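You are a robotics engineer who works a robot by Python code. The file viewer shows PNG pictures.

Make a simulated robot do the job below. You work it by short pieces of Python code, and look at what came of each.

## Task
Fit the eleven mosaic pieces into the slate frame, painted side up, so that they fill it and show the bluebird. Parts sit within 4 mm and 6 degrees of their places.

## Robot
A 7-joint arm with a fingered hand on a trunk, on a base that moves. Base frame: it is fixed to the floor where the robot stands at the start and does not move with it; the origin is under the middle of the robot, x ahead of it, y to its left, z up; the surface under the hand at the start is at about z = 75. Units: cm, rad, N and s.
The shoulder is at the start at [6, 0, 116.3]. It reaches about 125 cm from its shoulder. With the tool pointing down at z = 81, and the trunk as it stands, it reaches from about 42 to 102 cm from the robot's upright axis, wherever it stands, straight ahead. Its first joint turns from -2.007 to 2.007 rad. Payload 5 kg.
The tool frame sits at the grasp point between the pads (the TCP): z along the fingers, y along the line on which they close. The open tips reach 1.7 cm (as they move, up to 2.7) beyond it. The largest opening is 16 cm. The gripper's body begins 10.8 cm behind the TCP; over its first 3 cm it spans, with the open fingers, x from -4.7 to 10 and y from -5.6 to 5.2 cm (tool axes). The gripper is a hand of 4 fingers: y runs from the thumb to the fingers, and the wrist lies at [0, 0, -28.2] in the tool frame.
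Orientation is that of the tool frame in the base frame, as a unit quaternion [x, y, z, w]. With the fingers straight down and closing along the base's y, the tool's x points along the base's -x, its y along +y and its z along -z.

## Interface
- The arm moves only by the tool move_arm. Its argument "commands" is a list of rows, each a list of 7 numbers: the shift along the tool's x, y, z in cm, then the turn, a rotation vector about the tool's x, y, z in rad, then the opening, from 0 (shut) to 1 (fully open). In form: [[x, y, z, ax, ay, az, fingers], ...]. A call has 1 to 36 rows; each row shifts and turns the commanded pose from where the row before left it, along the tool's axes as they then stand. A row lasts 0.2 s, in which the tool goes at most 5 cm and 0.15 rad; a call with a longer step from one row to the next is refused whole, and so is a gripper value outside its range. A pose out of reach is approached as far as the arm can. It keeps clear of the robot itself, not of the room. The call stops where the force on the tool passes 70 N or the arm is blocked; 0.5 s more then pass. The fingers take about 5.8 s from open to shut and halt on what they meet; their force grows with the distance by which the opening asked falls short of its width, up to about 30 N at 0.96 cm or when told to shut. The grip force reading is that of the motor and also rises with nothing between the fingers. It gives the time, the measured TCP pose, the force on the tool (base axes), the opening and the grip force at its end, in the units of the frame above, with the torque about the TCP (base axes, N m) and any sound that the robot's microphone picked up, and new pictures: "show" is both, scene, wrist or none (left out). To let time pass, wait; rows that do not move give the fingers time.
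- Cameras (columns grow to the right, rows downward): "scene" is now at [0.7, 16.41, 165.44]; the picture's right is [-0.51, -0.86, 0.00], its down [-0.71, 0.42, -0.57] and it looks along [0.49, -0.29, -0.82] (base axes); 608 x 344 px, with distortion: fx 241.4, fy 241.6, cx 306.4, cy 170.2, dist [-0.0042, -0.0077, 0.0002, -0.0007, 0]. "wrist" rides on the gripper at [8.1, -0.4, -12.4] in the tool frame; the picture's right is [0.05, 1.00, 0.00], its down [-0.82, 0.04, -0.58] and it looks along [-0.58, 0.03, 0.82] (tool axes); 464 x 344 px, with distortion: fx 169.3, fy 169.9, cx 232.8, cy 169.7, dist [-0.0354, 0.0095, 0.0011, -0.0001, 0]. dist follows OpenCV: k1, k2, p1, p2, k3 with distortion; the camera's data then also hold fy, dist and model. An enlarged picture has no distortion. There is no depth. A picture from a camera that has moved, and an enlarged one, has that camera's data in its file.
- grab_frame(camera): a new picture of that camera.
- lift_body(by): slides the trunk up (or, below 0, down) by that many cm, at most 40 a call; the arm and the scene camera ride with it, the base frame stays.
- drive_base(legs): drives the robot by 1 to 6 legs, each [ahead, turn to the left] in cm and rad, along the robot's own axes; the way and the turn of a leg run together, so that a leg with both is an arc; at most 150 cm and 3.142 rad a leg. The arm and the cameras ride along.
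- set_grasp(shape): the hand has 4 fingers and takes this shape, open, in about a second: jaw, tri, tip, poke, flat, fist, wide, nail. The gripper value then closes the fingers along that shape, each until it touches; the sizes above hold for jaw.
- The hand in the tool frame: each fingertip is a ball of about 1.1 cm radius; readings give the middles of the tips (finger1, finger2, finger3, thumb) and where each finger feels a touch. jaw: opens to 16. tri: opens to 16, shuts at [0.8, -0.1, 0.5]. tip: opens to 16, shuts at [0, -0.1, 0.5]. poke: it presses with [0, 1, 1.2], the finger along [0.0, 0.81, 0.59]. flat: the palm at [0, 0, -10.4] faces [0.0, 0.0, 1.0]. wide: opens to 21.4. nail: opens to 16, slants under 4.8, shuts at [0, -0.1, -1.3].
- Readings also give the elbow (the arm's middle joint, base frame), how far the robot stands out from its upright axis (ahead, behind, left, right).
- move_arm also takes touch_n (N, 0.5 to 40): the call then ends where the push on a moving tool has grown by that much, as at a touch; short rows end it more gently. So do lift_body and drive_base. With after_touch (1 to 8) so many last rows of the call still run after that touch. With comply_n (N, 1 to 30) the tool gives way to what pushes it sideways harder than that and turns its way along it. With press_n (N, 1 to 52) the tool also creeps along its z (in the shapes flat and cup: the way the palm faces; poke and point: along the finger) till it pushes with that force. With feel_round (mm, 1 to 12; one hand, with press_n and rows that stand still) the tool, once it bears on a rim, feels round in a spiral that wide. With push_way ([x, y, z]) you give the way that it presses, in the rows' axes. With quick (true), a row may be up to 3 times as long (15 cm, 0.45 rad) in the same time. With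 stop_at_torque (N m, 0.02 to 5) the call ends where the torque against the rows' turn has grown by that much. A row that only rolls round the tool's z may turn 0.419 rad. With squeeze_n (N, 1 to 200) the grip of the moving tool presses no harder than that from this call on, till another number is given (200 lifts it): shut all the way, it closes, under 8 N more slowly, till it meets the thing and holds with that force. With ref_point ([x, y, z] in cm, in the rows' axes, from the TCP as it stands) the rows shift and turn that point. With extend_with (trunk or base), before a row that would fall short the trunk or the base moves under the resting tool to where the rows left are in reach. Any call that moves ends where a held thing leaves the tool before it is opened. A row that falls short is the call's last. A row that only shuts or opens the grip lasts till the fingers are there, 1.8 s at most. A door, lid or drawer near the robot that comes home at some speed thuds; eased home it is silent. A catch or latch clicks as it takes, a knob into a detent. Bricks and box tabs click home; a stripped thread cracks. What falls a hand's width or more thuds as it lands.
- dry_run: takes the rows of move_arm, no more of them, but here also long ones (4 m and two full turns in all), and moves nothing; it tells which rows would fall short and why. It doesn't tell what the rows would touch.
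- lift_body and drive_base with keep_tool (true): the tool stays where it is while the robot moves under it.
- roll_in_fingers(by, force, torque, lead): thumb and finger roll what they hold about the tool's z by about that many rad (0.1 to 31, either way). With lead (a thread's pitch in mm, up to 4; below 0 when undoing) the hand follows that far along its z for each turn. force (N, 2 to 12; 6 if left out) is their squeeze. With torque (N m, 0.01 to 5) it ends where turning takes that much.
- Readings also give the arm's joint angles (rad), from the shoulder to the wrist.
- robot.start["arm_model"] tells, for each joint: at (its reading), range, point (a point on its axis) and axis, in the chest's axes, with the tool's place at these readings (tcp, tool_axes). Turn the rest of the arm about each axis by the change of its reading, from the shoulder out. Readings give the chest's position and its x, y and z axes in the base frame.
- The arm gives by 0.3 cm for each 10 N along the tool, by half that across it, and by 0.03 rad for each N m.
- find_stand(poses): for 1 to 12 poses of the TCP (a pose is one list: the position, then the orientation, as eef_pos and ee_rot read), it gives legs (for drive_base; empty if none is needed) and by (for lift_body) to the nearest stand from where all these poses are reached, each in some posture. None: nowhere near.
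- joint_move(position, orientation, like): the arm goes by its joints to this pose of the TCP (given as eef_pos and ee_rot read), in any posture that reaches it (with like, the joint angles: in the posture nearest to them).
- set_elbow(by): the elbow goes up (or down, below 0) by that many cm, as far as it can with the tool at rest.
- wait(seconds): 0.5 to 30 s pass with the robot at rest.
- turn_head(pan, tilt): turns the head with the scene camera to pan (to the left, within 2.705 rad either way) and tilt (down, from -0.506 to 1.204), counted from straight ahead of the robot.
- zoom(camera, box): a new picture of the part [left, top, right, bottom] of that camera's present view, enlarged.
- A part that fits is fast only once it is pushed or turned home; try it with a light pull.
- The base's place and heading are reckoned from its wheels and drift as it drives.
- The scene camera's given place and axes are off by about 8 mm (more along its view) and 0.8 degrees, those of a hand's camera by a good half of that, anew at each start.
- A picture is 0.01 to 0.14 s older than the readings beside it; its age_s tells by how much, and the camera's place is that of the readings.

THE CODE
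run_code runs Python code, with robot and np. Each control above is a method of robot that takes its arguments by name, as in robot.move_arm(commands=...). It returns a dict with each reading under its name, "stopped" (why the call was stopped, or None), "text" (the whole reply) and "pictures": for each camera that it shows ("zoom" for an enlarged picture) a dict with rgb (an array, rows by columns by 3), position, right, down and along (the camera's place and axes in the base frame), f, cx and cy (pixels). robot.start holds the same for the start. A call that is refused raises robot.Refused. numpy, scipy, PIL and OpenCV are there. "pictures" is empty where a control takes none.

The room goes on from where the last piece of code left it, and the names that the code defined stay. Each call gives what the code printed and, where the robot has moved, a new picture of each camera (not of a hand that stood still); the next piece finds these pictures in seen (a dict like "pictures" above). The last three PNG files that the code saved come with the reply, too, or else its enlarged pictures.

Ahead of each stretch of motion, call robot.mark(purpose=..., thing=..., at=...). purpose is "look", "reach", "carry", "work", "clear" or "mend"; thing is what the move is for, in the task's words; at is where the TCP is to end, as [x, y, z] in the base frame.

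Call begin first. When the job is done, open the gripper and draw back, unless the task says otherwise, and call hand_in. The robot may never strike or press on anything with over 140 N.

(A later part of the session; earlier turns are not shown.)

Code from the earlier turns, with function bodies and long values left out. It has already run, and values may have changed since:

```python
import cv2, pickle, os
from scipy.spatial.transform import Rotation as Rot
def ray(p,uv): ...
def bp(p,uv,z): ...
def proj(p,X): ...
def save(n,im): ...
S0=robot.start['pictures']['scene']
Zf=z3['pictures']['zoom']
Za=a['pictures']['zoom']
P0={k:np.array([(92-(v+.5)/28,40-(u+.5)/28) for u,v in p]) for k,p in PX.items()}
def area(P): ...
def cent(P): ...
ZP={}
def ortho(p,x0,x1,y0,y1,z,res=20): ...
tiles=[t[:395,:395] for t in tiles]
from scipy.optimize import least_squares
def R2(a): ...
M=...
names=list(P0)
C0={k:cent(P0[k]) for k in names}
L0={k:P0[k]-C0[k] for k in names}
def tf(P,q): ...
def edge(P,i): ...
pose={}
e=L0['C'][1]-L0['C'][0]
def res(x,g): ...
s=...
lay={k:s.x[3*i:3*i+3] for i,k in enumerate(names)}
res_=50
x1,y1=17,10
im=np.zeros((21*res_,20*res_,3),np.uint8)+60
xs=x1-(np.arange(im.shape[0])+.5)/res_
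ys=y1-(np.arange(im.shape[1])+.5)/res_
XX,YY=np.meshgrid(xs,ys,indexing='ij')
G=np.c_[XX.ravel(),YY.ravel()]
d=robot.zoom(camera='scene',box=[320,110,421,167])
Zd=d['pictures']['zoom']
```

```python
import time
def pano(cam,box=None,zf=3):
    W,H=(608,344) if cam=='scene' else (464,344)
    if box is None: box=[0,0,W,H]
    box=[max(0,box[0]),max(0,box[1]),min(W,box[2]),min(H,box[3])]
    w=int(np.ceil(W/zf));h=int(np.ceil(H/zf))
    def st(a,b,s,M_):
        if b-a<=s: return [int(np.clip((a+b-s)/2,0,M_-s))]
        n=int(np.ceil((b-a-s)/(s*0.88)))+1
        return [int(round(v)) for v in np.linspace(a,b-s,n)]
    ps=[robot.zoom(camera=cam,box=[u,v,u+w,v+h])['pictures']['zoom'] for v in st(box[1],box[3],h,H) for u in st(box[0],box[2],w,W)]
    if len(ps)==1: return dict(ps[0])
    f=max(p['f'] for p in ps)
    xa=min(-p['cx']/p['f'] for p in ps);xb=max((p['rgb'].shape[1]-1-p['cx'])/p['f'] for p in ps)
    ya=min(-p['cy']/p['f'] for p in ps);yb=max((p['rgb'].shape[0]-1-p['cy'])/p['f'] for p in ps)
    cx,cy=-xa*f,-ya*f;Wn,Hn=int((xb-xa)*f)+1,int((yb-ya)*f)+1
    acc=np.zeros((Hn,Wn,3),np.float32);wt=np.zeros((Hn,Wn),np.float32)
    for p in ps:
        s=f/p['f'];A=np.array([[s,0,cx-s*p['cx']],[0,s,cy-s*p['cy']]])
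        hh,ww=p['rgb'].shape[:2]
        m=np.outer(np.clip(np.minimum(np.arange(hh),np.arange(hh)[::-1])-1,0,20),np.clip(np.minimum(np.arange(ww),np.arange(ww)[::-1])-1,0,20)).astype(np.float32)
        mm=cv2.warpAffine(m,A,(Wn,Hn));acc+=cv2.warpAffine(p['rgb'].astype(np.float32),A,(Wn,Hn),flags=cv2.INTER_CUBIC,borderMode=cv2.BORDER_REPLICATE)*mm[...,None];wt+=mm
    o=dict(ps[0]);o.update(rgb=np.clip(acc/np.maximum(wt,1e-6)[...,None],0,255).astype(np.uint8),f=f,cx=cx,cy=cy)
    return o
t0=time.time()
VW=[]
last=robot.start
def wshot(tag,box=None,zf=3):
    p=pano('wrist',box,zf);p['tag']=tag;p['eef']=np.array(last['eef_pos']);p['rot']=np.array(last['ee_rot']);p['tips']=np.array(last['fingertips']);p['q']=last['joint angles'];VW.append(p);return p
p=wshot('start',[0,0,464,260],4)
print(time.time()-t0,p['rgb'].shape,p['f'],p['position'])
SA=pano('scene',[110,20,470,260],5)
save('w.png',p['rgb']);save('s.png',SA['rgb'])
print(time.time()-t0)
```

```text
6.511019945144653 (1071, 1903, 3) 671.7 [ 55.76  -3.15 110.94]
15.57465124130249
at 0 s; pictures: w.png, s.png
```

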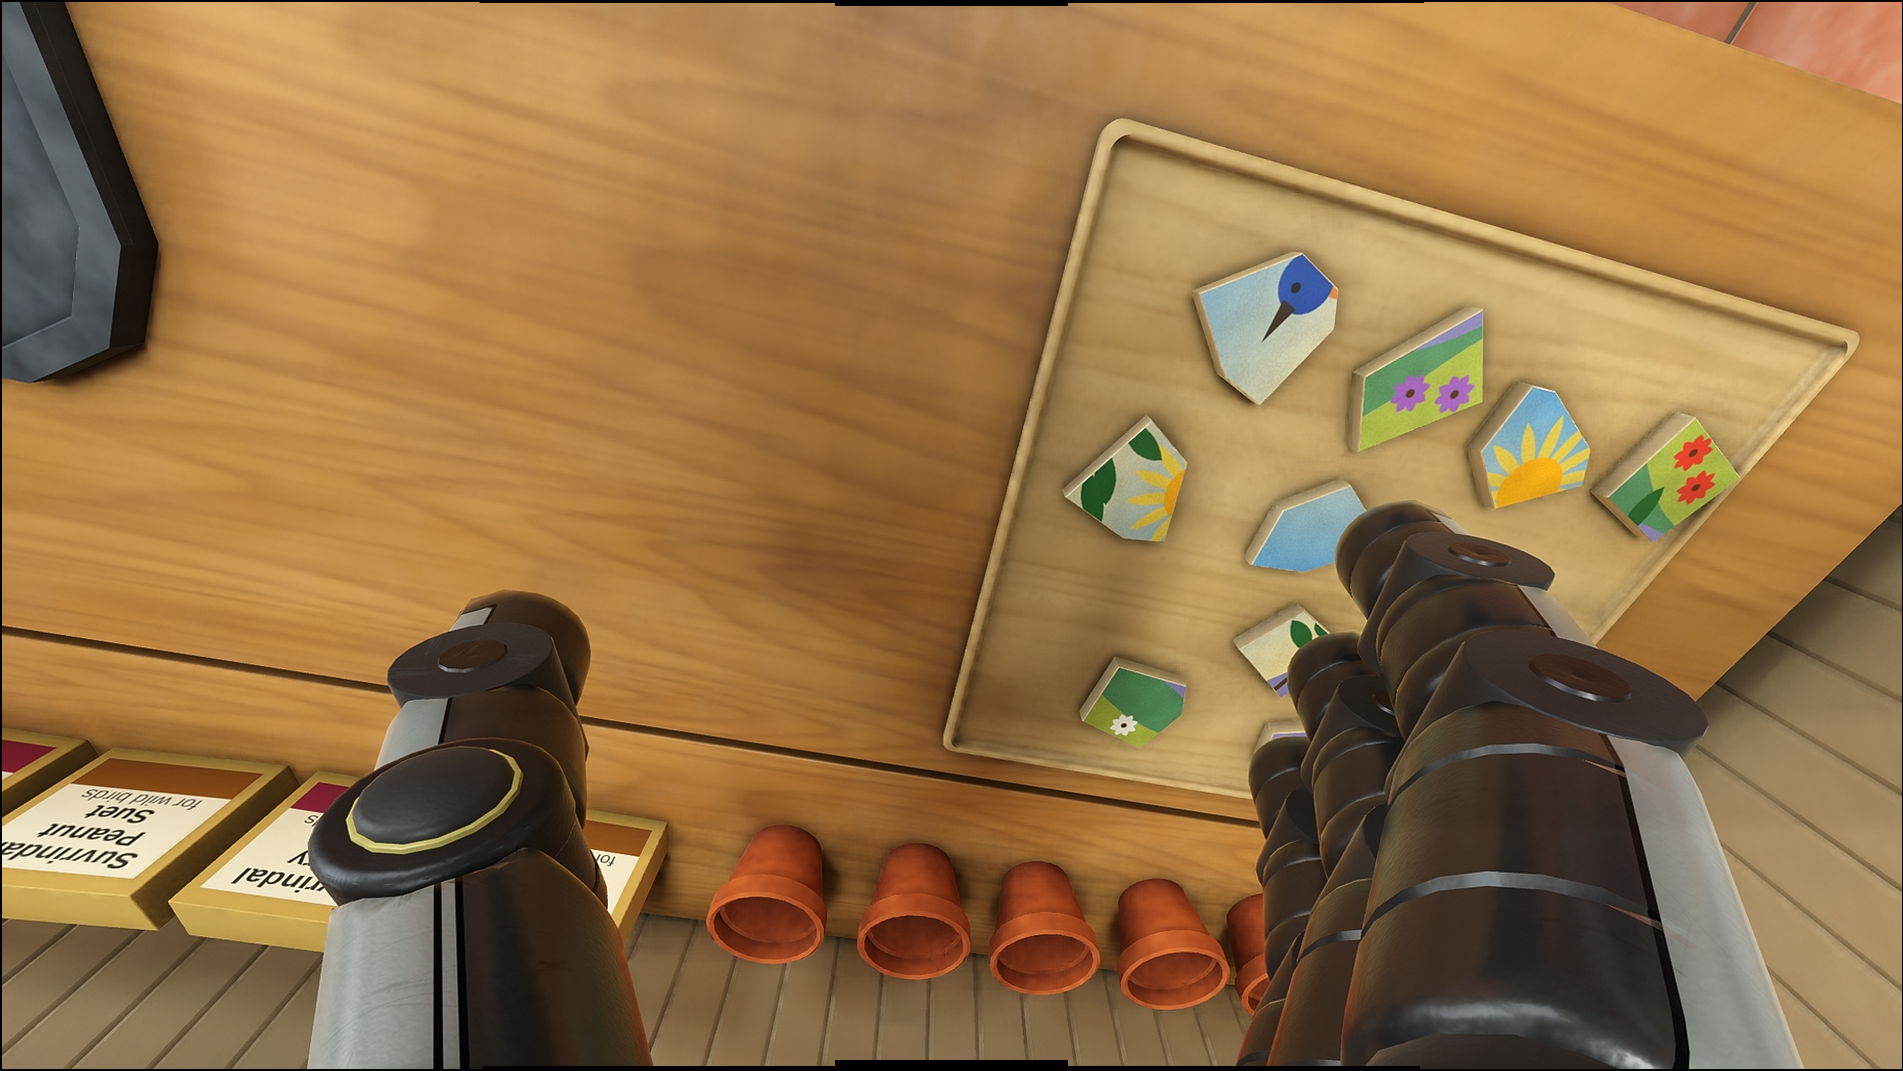

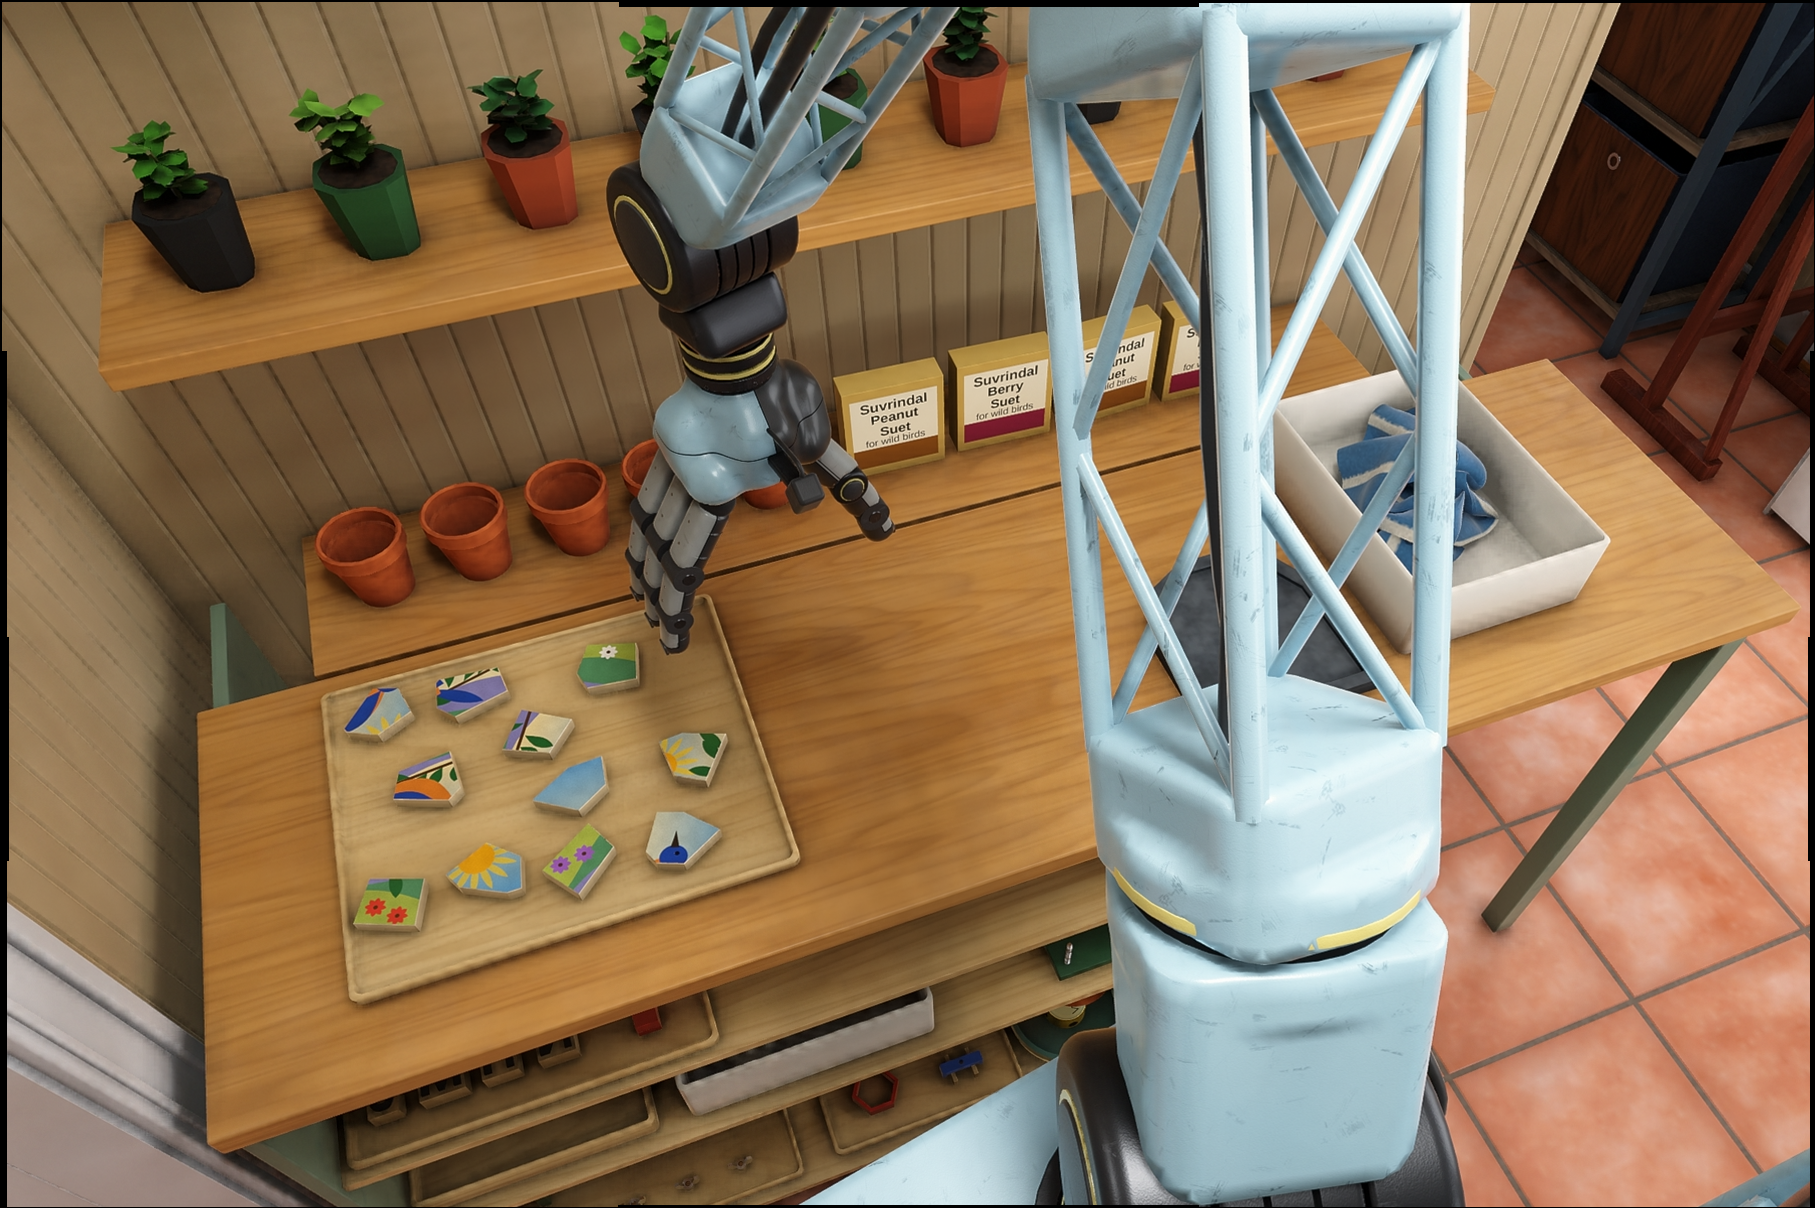

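```python
R0=np.diag([-1.,1,-1])
def Rz(d): return Rot.from_euler('z',d,degrees=True).as_matrix()
def Rtool(psi,tilt=0,roll=0): return Rz(psi)@R0@Rot.from_euler('yx',[tilt,roll],degrees=True).as_matrix()
def meas(r=None):
    r=r or last
    return np.array(r['eef_pos'],float),Rot.from_quat(r['ee_rot']).as_matrix()
def yaw_of(R): return np.degrees(np.arctan2(R[1,1],R[0,1]))-90
cmd={'p':meas()[0],'R':meas()[1],'s':np.r_[meas()[0],0,0,0],'g':1.0}
def rows_for(states,gs):
    p,R=cmd['p'].copy(),cmd['R'].copy();rows=[]
    for s,g in zip(states,gs):
        Rn=Rtool(*s[3:]);rows.append([*(R.T@(s[:3]-p)),*Rot.from_matrix(R.T@Rn).as_rotvec(),float(g)]);p,R=s[:3].copy(),Rn
    return [[float(v) for v in r] for r in rows]
def rep(r):
    p,R=meas(r)
    print('t',r['clock'],'p',p,'yaw %.2f'%yaw_of(R),'zax',(R[:2,2]*57.3).round(2),'F',r['contact_force'],'w',r['gripper_width'],'ff',r['finger_force'],'stop',r['stopped'],'j7',r['joint angles'][6])
def run(states,gs,**kw):
    global last
    states=[np.array(s,float) for s in states]
    last=robot.move_arm(commands=rows_for(states,gs),**kw)
    cmd.update(p=states[-1][:3].copy(),R=Rtool(*states[-1][3:]),s=states[-1].copy(),g=float(gs[-1]))
    rep(last);return last
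def line(tgt,n,g=None,ease=True,**kw):
    s0=cmd['s'].copy();t=np.r_[tgt,np.zeros(6-len(tgt))];u=np.arange(1,n+1)/n
    w=(0.5*u+0.5*(3*u**2-2*u**3)) if ease else u
    g=cmd['g'] if g is None else g
    return run([s0+(t-s0)*x for x in w],[cmd['g']+(g-cmd['g'])*x for x in u],**kw)
robot.mark(purpose='reach',thing='plain sky mosaic piece',at=[68.5,17,77])
last=robot.set_grasp(shape='nail');print(last['text'])
r=line([66.5,9,93,-35],10,0.65);print(r['text'])
p=wshot('in1',[60,0,464,260],4);save('w.png',p['rgb'])
```

```text
clock: 0.9
eef_pos: [63.79, -2.87, 98.45]
ee_rot: [-0.001, 1.0, 0.0, 0.0]
contact_force: [-0.4, -0.7, 0.3]
torque: [-0.03, -0.03, -0.03]
gripper_width: 15.99
finger_force: 0.0
shape: nail
fingertips: [[3.05, 12.4, -1.43], [0.04, 9.03, 0.65], [-3.04, 12.4, -1.42], [0.01, -9.28, 0.47]]
joint angles: [0.391, 0.475, 0.417, 2.012, -0.286, 0.71, -1.367]
elbow: [30.91, -8.4, 158.76]
trunk travel left (down, up): [-51.8, 47.2]
robot x, y, heading: [-0.03, -0.18, 0.004]
stands out: [70.0, 31.0, 35.0, 35.0]
chest position: [-0.05, -0.06, 116.28]
chest axes: [[1.0, 0.0, -0.0001], [0.0, 1.0, 0.0], [0.0001, 0.0, 1.0]]
head pan, tilt: [-0.531, 0.97]
t 3.4 p [66.51  9.03 93.09] yaw -34.91 zax [-0.14 -0.07] F [0.1, 0.2, -0.9] w 10.82 ff 6.7 stop None j7 -0.63
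clock: 3.4
eef_pos: [66.51, 9.03, 93.09]
ee_rot: [0.3, 0.954, -0.001, -0.001]
contact_force: [0.1, 0.2, -0.9]
torque: [-0.01, 0.01, -0.06]
gripper_width: 10.82
finger_force: 6.7
shape: nail
fingertips: [[3.06, 11.96, -1.08], [0.05, 6.31, 0.66], [-2.95, 12.02, -1.1], [-0.05, -6.71, 0.35]]
joint angles: [0.037, 0.583, 0.234, 1.941, -0.215, 0.644, -0.63]
elbow: [37.12, -0.0, 155.89]
joints allow a turn about the tool's z of: [4.712, -3.142]
trunk travel left (down, up): [-51.8, 47.2]
robot x, y, heading: [-0.03, -0.18, 0.004]
stands out: [77.6, 31.0, 35.0, 35.0]
chest position: [-0.05, -0.06, 116.28]
chest axes: [[1.0, 0.0, -0.0001], [0.0, 1.0, 0.0], [0.0001, 0.0, 1.0]]
head pan, tilt: [-0.531, 0.97]
at 3 s; pictures: scene, wrist, w.png
```

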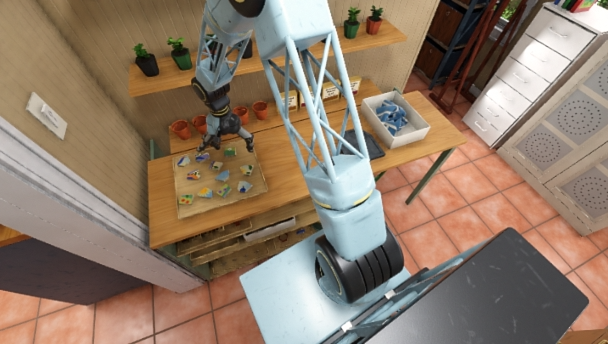

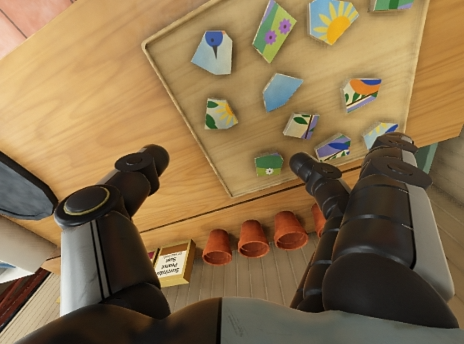

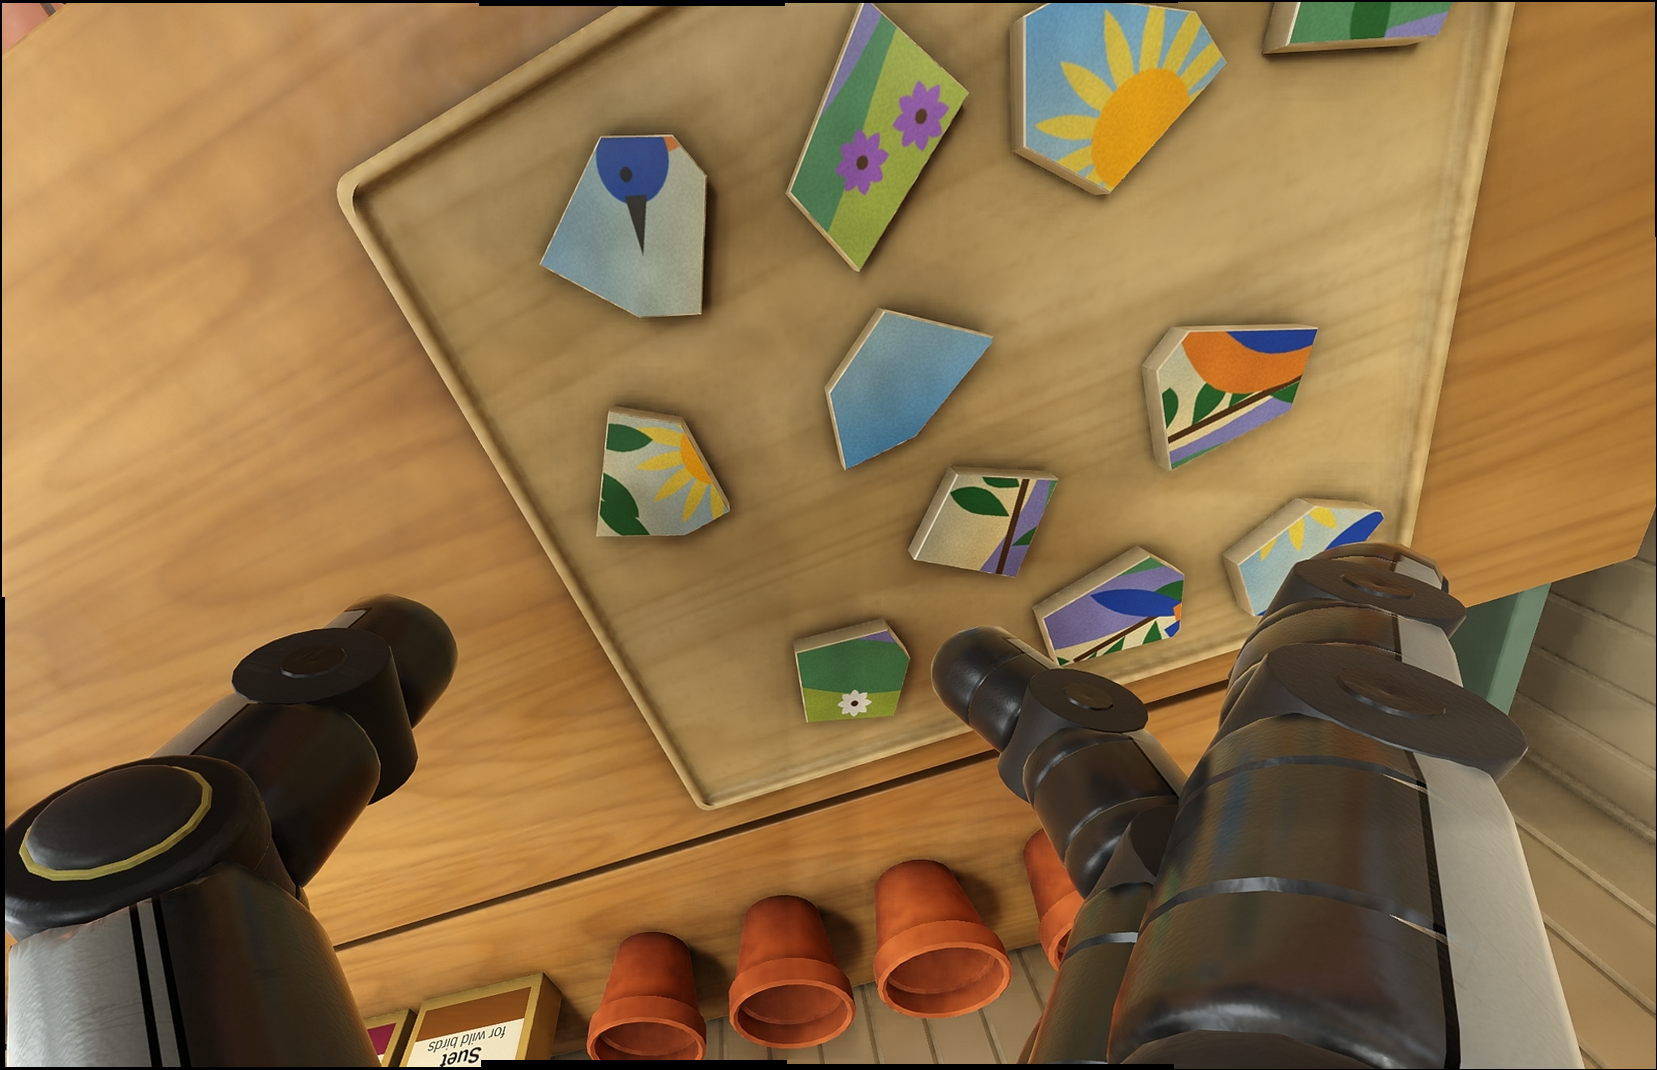

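```python
FS=[Zd,pano('scene',[320,112,421,169],6)]
p=wshot('in1b',[0,140,116,290],4)
r=line([68.3,17,85,-65],10,0.32);print(r['fingertips'])
p=wshot('in2',[0,0,464,260],4);save('w.png',p['rgb'])
FS.append(pano('scene',[320,112,421,169],6))
save('fr.png',np.hstack([ortho(f,38,68,-62,-30,76.3,22) for f in FS[1:]]))
uv=proj(S0,meas()[0])[0];h=pano('scene',[uv[0]-50,uv[1]-40,uv[0]+50,uv[1]+17],6);save('h.png',cv2.resize(h['rgb'],None,fx=2,fy=2,interpolation=cv2.INTER_CUBIC))
```

```text
t 6.0 p [68.31 17.21 85.01] yaw -65.00 zax [-0.1   0.06] F [0.1, -0.7, -0.4] w 5.25 ff 0.7 stop None j7 -0.091
[[3.06, 11.96, -1.08], [0.03, 3.27, -0.97], [-2.95, 12.02, -1.1], [0.04, -3.75, -1.01]]
at 6 s; pictures: scene, wrist, w.png, fr.png, h.png
```

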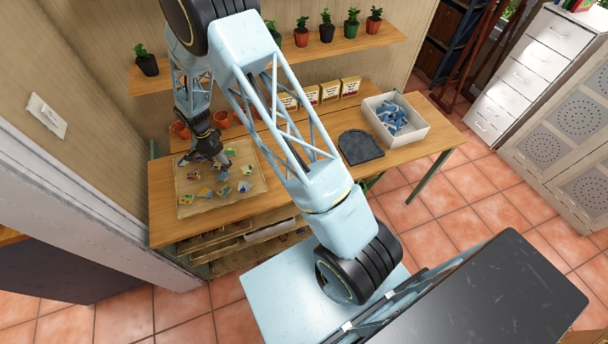

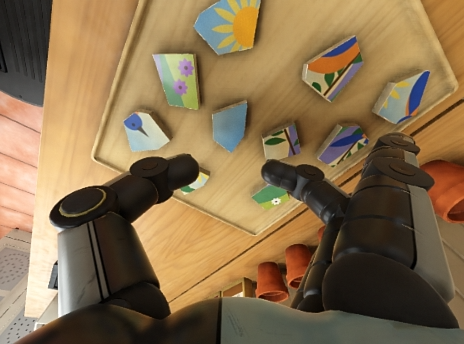

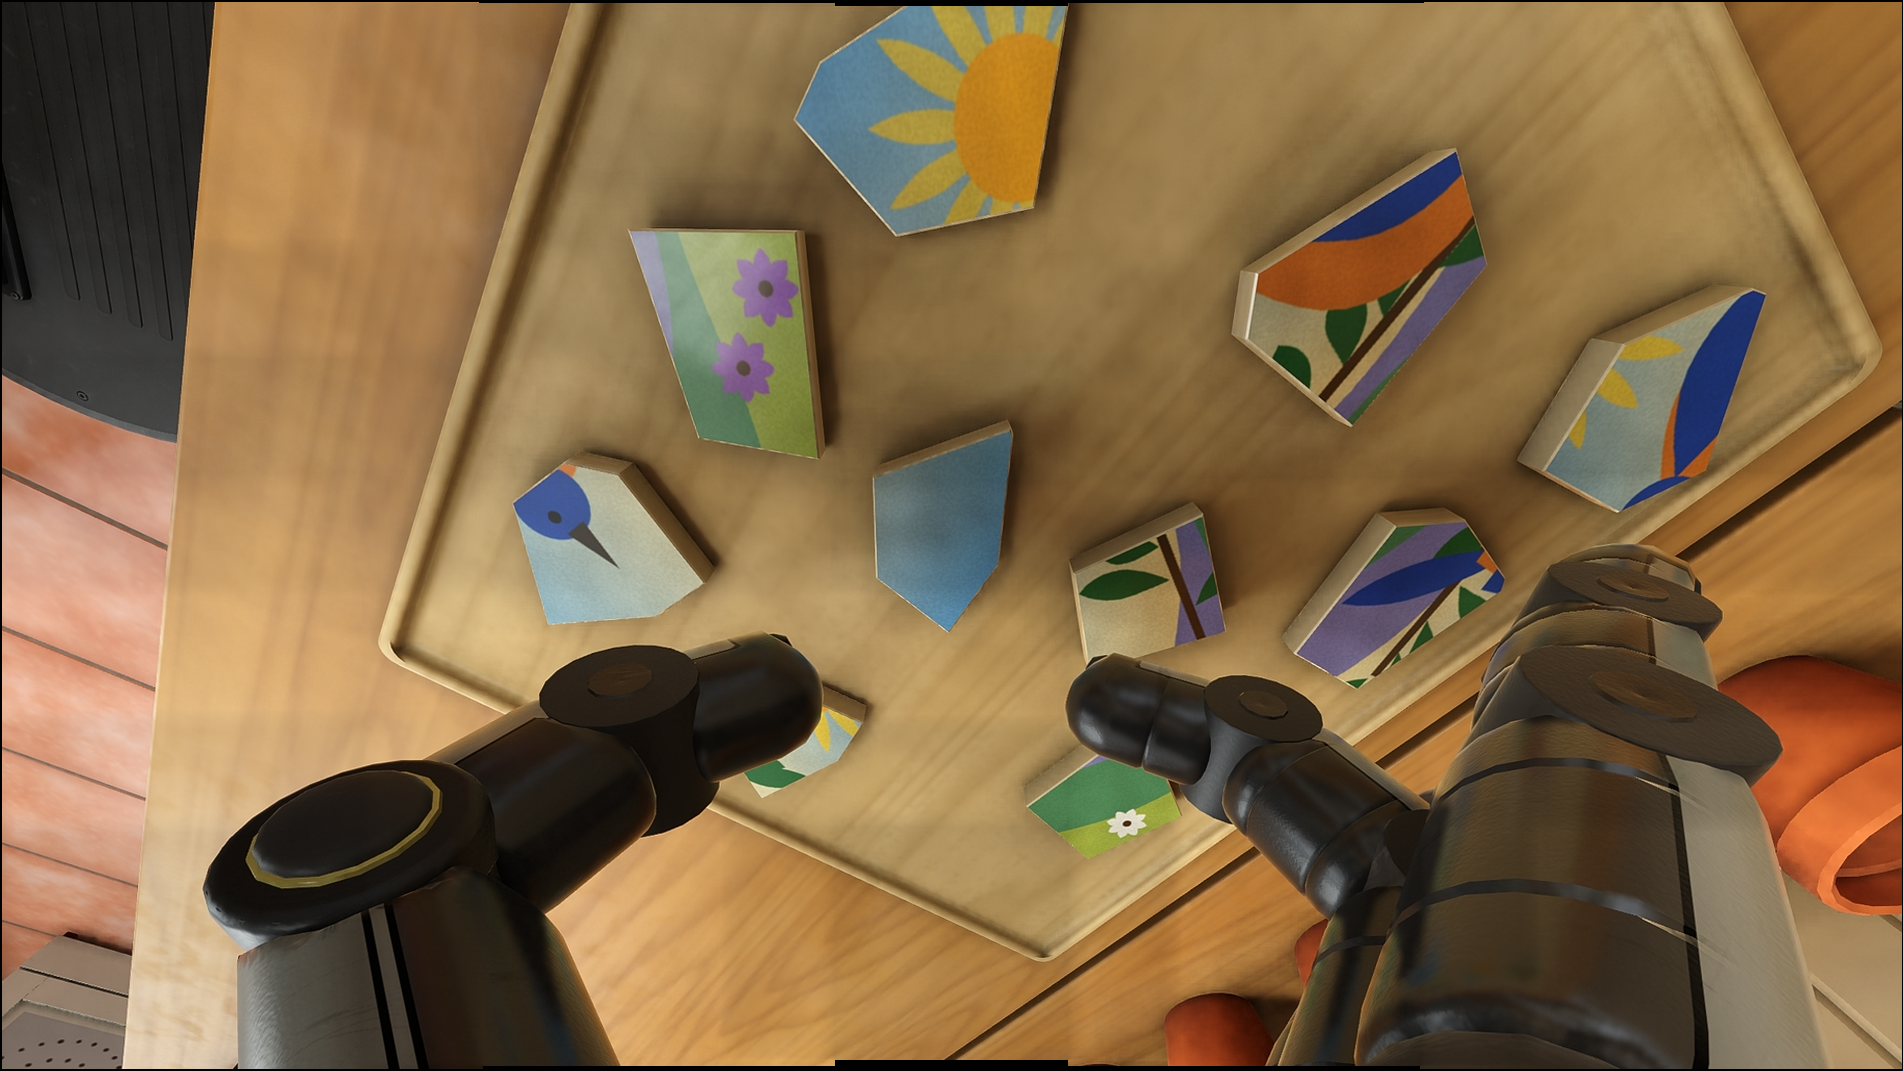

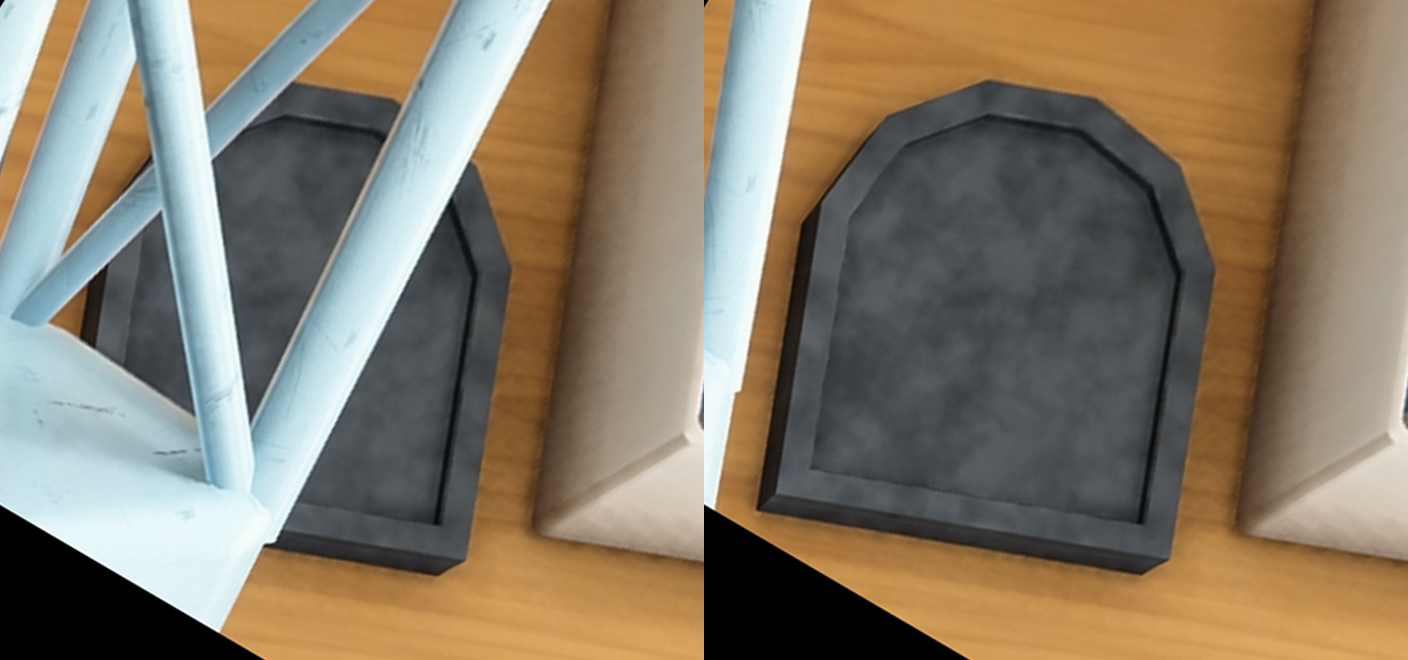

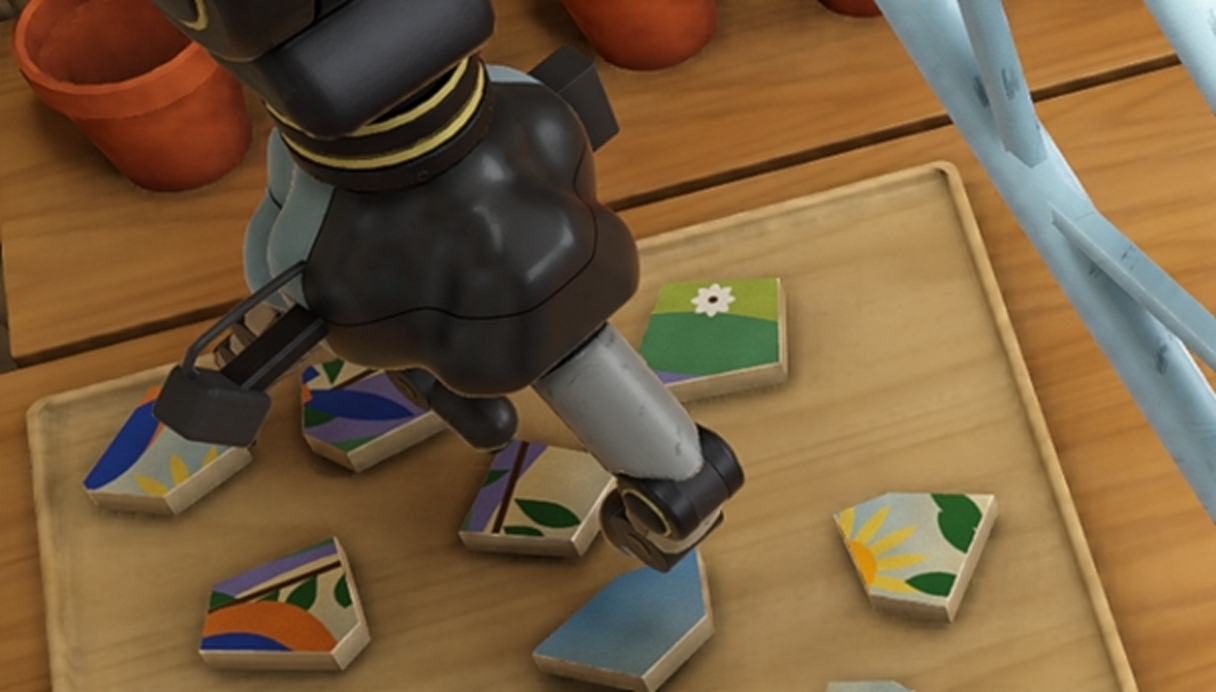

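```python
OB={0:{'K0':(1258,404),'K1':(1224,372),'K2':(1199,293),'K3':(1305,254),'K4':(1338,289),'K5':(1335,329),'J0':(1483,402),'J1':(1360,451),'J2':(1363,377),'J3':(1483,310),'G0':(1164,541),'G1':(1123,538),'G2':(1066,497),'G3':(1149,422),'G4':(1187,464),'I0':(1583,485),'I1':(1494,508),'I2':(1480,454),'I3':(1532,386),'I4':(1555,391),'I5':(1590,452),'H0':(1654,540),'H1':(1606,496),'H2':(1694,417),'H3':(1739,473),'C0':(1138,748),'C1':(1086,720),'C2':(1122,665),'C3':(1186,685),'C4':(1183,713),'F1':(1300,572),'F2':(1252,567),'F3':(1275,517),'F4':(1351,486),'Ja':(1410,393),'Jb':(1454,394),'Ha':(1693,452),'Hb':(1696,487),'Ca':(1124,725),'Ka':(1296,288)},
1:{'K0':(701,314),'K1':(640,317),'K2':(541,264),'K3':(600,137),'K4':(673,136),'K5':(706,177),'Ka':(626,174),'J0':(968,93),'J1':(860,270),'J2':(792,193),'Ja':(862,162),'Jb':(921,116),'G0':(729,511),'G1':(686,534),'G2':(597,535),'G3':(609,413),'G4':(682,424),'F0':(992,340),'F1':(916,436),'F2':(846,469),'F3':(830,393),'F4':(884,312),'E0':(1016,577),'E1':(915,559),'E2':(955,474),'E3':(1057,479),'D0':(1291,409),'D1':(1171,470),'D2':(1156,373),'D3':(1184,331),'D4':(1318,328),'C0':(894,716),'C1':(806,722),'C2':(797,653),'C3':(887,630),'C4':(909,661),'Ca':(854,703),'I0':(1226,62),'I1':(1108,193),'I2':(1025,149),'I3':(1025,15),'I5':(1199,12),'B3':(1044,619),'B4':(1149,555),'B5':(1184,574),'A3':(1238,566),'A4':(1311,505),'A0':(1383,514),'H1':(1288,44),'H0':(1438,36)},
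3:{'I1':(1033,207),'I2':(897,235),'I3':(795,120),'I4':(821,63),'J0':(797,232),'J1':(817,458),'J2':(699,437),'J3':(629,230),'Ja':(743,368),'Jb':(765,288),'K0':(703,583),'K1':(657,614),'K2':(549,624),'K3':(514,505),'K4':(571,462),'K5':(621,473),'Ka':(554,517),'F0':(1012,432),'F1':(998,566),'F2':(949,631),'F3':(877,577),'F4':(874,479),'E0':(1225,630),'E2':(1072,572),'E3':(1202,516),'D0':(1487,263),'D1':(1352,425),'D2':(1250,339),'D3':(1258,273),'D4':(1457,152),'B2':(1359,688),'B3':(1296,654),'B4':(1396,527),'B5':(1467,520),'B0':(1504,577),'B1':(1501,590),'A0':(1765,294),'A5':(1748,290),'A1':(1706,474),'A2':(1620,511),'A3':(1543,471),'A4':(1624,345),'Ca':(1127,823),'C1':(1089,859),'C2':(1029,806)}}
def camR(p):
    U,_,V=np.linalg.svd(np.c_[p['right'],p['down'],p['along']]);return U@V
def corr(p,c,e=None):
    R=camR(p);o=dict(p);pos=p['position']+R@c[:3];R=R@Rot.from_rotvec(c[3:6]).as_matrix()
    if e is not None: pos=pos+e[:3];R=Rot.from_rotvec(e[3:]).as_matrix()@R
    o.update(position=pos,right=R[:,0],down=R[:,1],along=R[:,2])
    if len(c)>6: o['f']=p['f']*(1+c[6]); o['fy']=p.get('fy',p['f'])*(1+c[6])
    return o
for v in VW:
    Rt=Rot.from_quat(v['rot']).as_matrix();print(Rt.T@(v['position']-v['eef']),Rot.from_matrix(Rt.T@camR(v)).as_rotvec().round(4).tolist())
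SOB={f'{k}{i}':proj(SA,[*q,76.5])[0] for k in names for i,q in enumerate(P0[k])}
pts=sorted(set(sum([list(o) for o in OB.values()],[])));ix={k:i for i,k in enumerate(pts)}
X0=np.zeros((len(pts),2))
for vi,o in OB.items():
    for k,uv in o.items(): X0[ix[k]]=bp(VW[vi],uv,76.5)[0,:2]
def resb(x):
    c=x[:7];cs=x[7:14];zt=x[14];E=x[15:15+6*len(OB)].reshape(-1,6);X=x[15+6*len(OB):].reshape(-1,2);X=np.c_[X,np.full(len(X),zt)]
    r_=[c[:3]/0.3,c[3:6]/0.006,c[6:]/0.004,cs[:3]/0.6,cs[3:6]/0.01,cs[6:]/0.004,(E[:,:3]/0.04).ravel(),(E[:,3:]/0.0015).ravel()]
    for n,(vi,o) in enumerate(OB.items()):
        r_.append((proj(corr(VW[vi],c,E[n]),X[[ix[k] for k in o]])-np.array(list(o.values()))).ravel()/1.0)
    r_.append((proj(corr(SA,cs),X[[ix[k] for k in SOB]])-np.array(list(SOB.values()))).ravel()/0.8)
    return np.concatenate(r_)
s=least_squares(resb,np.r_[np.zeros(14),76.5,np.zeros(18),X0.ravel()],loss='soft_l1')
sd=np.sqrt(np.diag(np.linalg.inv(s.jac.T@s.jac)))
print(s.x[:15].round(4).tolist());print(sd[:15].round(4).tolist());print(s.x[15:33].reshape(-1,6).round(3).tolist());print(np.std(s.fun))
CW=s.x[:7].copy();CS=s.x[7:14].copy();ZT=s.x[14];XP=s.x[33:].reshape(-1,2);EV={vi:s.x[15+6*n:21+6*n] for n,vi in enumerate(OB)}
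P1={k:np.array([XP[ix[f'{k}{i}']] for i in range(7) if f'{k}{i}' in ix]) for k in names}
for k,P in P1.items():
    E=np.roll(P,-1,0)-P;L=np.linalg.norm(E,axis=1);an=np.degrees(np.arctan2(E[:,1],E[:,0]))
    print(k,cent(P).round(2),'area',round(area(P),1),'L',L.round(2),'ang',(180+((an-np.roll(an,1)+180)%360-180)).round(0))
n1=pano('wrist',[165,140,320,200],6);save('n.png',cv2.resize(n1['rgb'],None,fx=1.6,fy=1.6,interpolation=cv2.INTER_CUBIC))
```

```text
[  8.03  -0.28 -12.49] [-0.4932, -0.4651, 1.4702]
[  8.12  -0.18 -12.43] [-0.4915, -0.4668, 1.466]
[  8.12  -0.18 -12.43] [-0.4915, -0.4668, 1.466]
[  8.06  -0.45 -12.5 ] [-0.4897, -0.4656, 1.4676]
[0.1576, -0.1997, 0.0431, -0.0019, 0.0051, 0.0016, 0.0004, 0.3659, -0.196, -0.8151, 0.002, 0.0141, -0.0108, -0.003, 76.8617]
[0.1513, 0.2423, 0.2647, 0.0022, 0.0033, 0.0042, 0.0031, 0.4786, 0.3777, 0.6958, 0.0029, 0.0038, 0.0045, 0.0052, 0.3608]
[[-0.001, 0.014, -0.014, 0.0, -0.0, 0.0], [-0.011, -0.035, -0.006, -0.0, 0.001, -0.0], [0.013, 0.016, 0.019, -0.0, -0.001, 0.0]]
1.0510771936515309
A [84.76 30.07] area -20.0 L [4.96 2.27 3.29 3.44 2.85 0.49] ang [115. 103. 127. 105. 125. 146.]
B [83.16 22.29] area -23.8 L [0.5  5.25 3.13 5.07 2.18 2.9 ] ang [145. 127. 102.  98. 115. 132.]
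C [79.87  9.94] area -24.5 L [4.55 4.39 4.46 2.14 3.63] ang [ 98.  97.  96. 112. 137.]
D [75.05 28.23] area -20.7 L [4.5  4.19 1.55 4.8  2.84] ang [114.  86. 128. 114.  97.]
E [75.44 18.38] area -19.3 L [4.85 3.98 4.35 4.48] ang [ 88.  85. 102.  86.]
F [68.15 17.2 ] area -19.6 L [4.2  2.96 3.12 3.28 4.33] ang [ 69. 150.  83. 129. 110.]
G [66.28  6.99] area -21.2 L [2.17 3.96 5.18 2.95 4.07] ang [ 91. 151.  79.  93. 126.]
H [64.54 34.24] area -20.2 L [4.53 4.35 4.92 4.2 ] ang [91. 95. 84. 91.]
I [63.47 26.36] area -20.6 L [4.13 3.41 3.21 1.19 4.16 1.73] ang [ 92. 108. 126.  98. 151. 146.]
J [60.77 19.42] area -19.8 L [5.54 3.44 5.04 4.17] ang [ 90.  81. 108.  82.]
K [58.7  11.43] area -22.2 L [2.21 3.82 4.27 2.39 1.52 4.03] ang [ 97. 152.  80. 126. 136. 129.]
at 6 s; pictures: n.png
```

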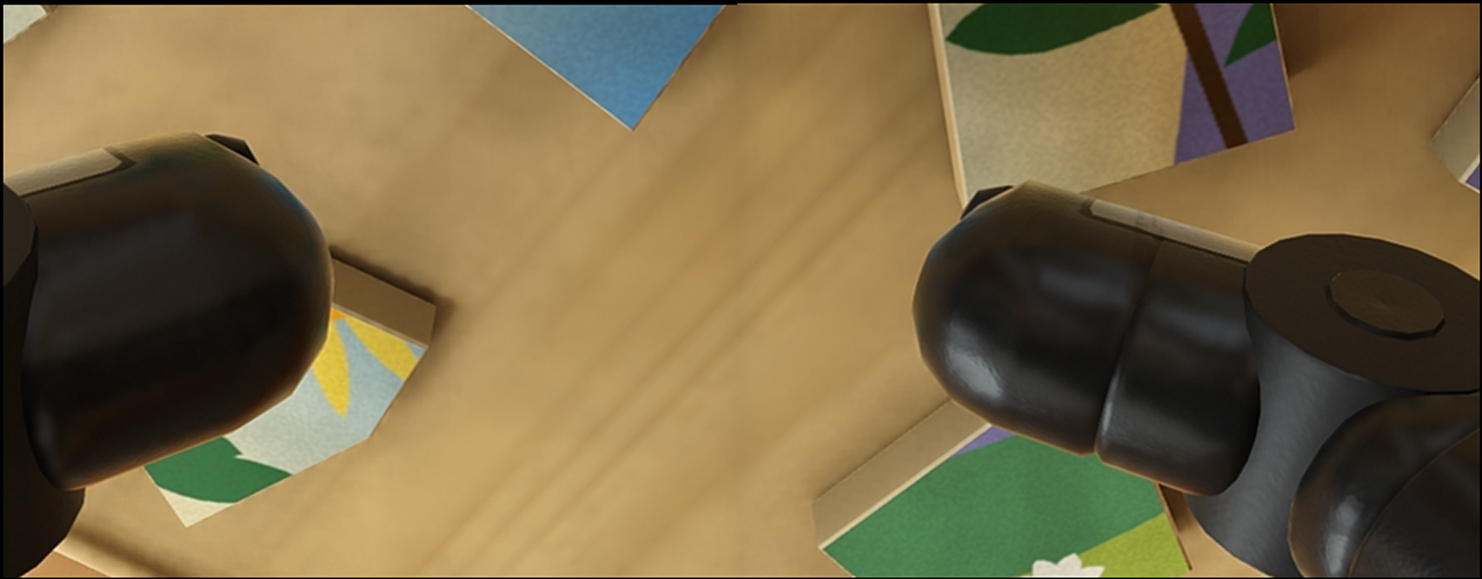

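```python
def Wv(i): return corr(VW[i],CW,EV.get(i))
def thick(p,top,bot,z):
    X=bp(p,top,z)[0];ts=np.linspace(0,3,301);e=[np.linalg.norm(proj(p,X-[0,0,t])[0]-bot) for t in ts];return ts[np.argmin(e)].round(2),min(e).round(1)
for t_,b_ in [((1543,471),(1518,461)),((1624,345),(1591,339)),((1296,654),(1283,638)),((1258,273),(1240,270)),((703,583),(716,568)),((1396,527),(1376,512))]: print(thick(Wv(3),t_,b_,ZT))
ps=[pano('scene',[312+i%2,118+i//2,413+i%2,175+i//2],6.03) for i in range(4)]
FSC=ps
o=np.mean([ortho(corr(p,CS),39,65,-57,-33,76.5,45) for p in ps],0)
save('fr.png',np.clip((o/255)**0.7*300,0,255).astype(np.uint8))
tiles=[]
for k,vi in zip('ABCDEFGHIJK',[3,3,1,3,3,3,1,0,1,3,1]):
    P=P1[k];c_=cent(P)
    t=ortho(Wv(vi),c_[0]-4,c_[0]+4,c_[1]-4,c_[1]+4,ZT,60).copy()
    for i,q in enumerate(P):
        u=int((c_[1]+4-q[1])*60);v=int((c_[0]+4-q[0])*60)
        cv2.circle(t,(u,v),1,(255,0,0),-1);cv2.putText(t,f'{k}{i}',(u+4,v-4),0,0.5,(0,0,0),1)
    tiles.append(t)
tiles.append(tiles[0]*0)
save('t.png',np.vstack([np.hstack(tiles[i*4:i*4+4]) for i in range(3)]))
```

```text
(np.float64(1.09), np.float64(0.4))
(np.float64(1.16), np.float64(0.1))
(np.float64(1.14), np.float64(0.2))
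(np.float64(1.33), np.float64(0.1))
(np.float64(1.3), np.float64(2.2))
(np.float64(1.27), np.float64(1.1))
at 6 s; pictures: fr.png, t.png
```

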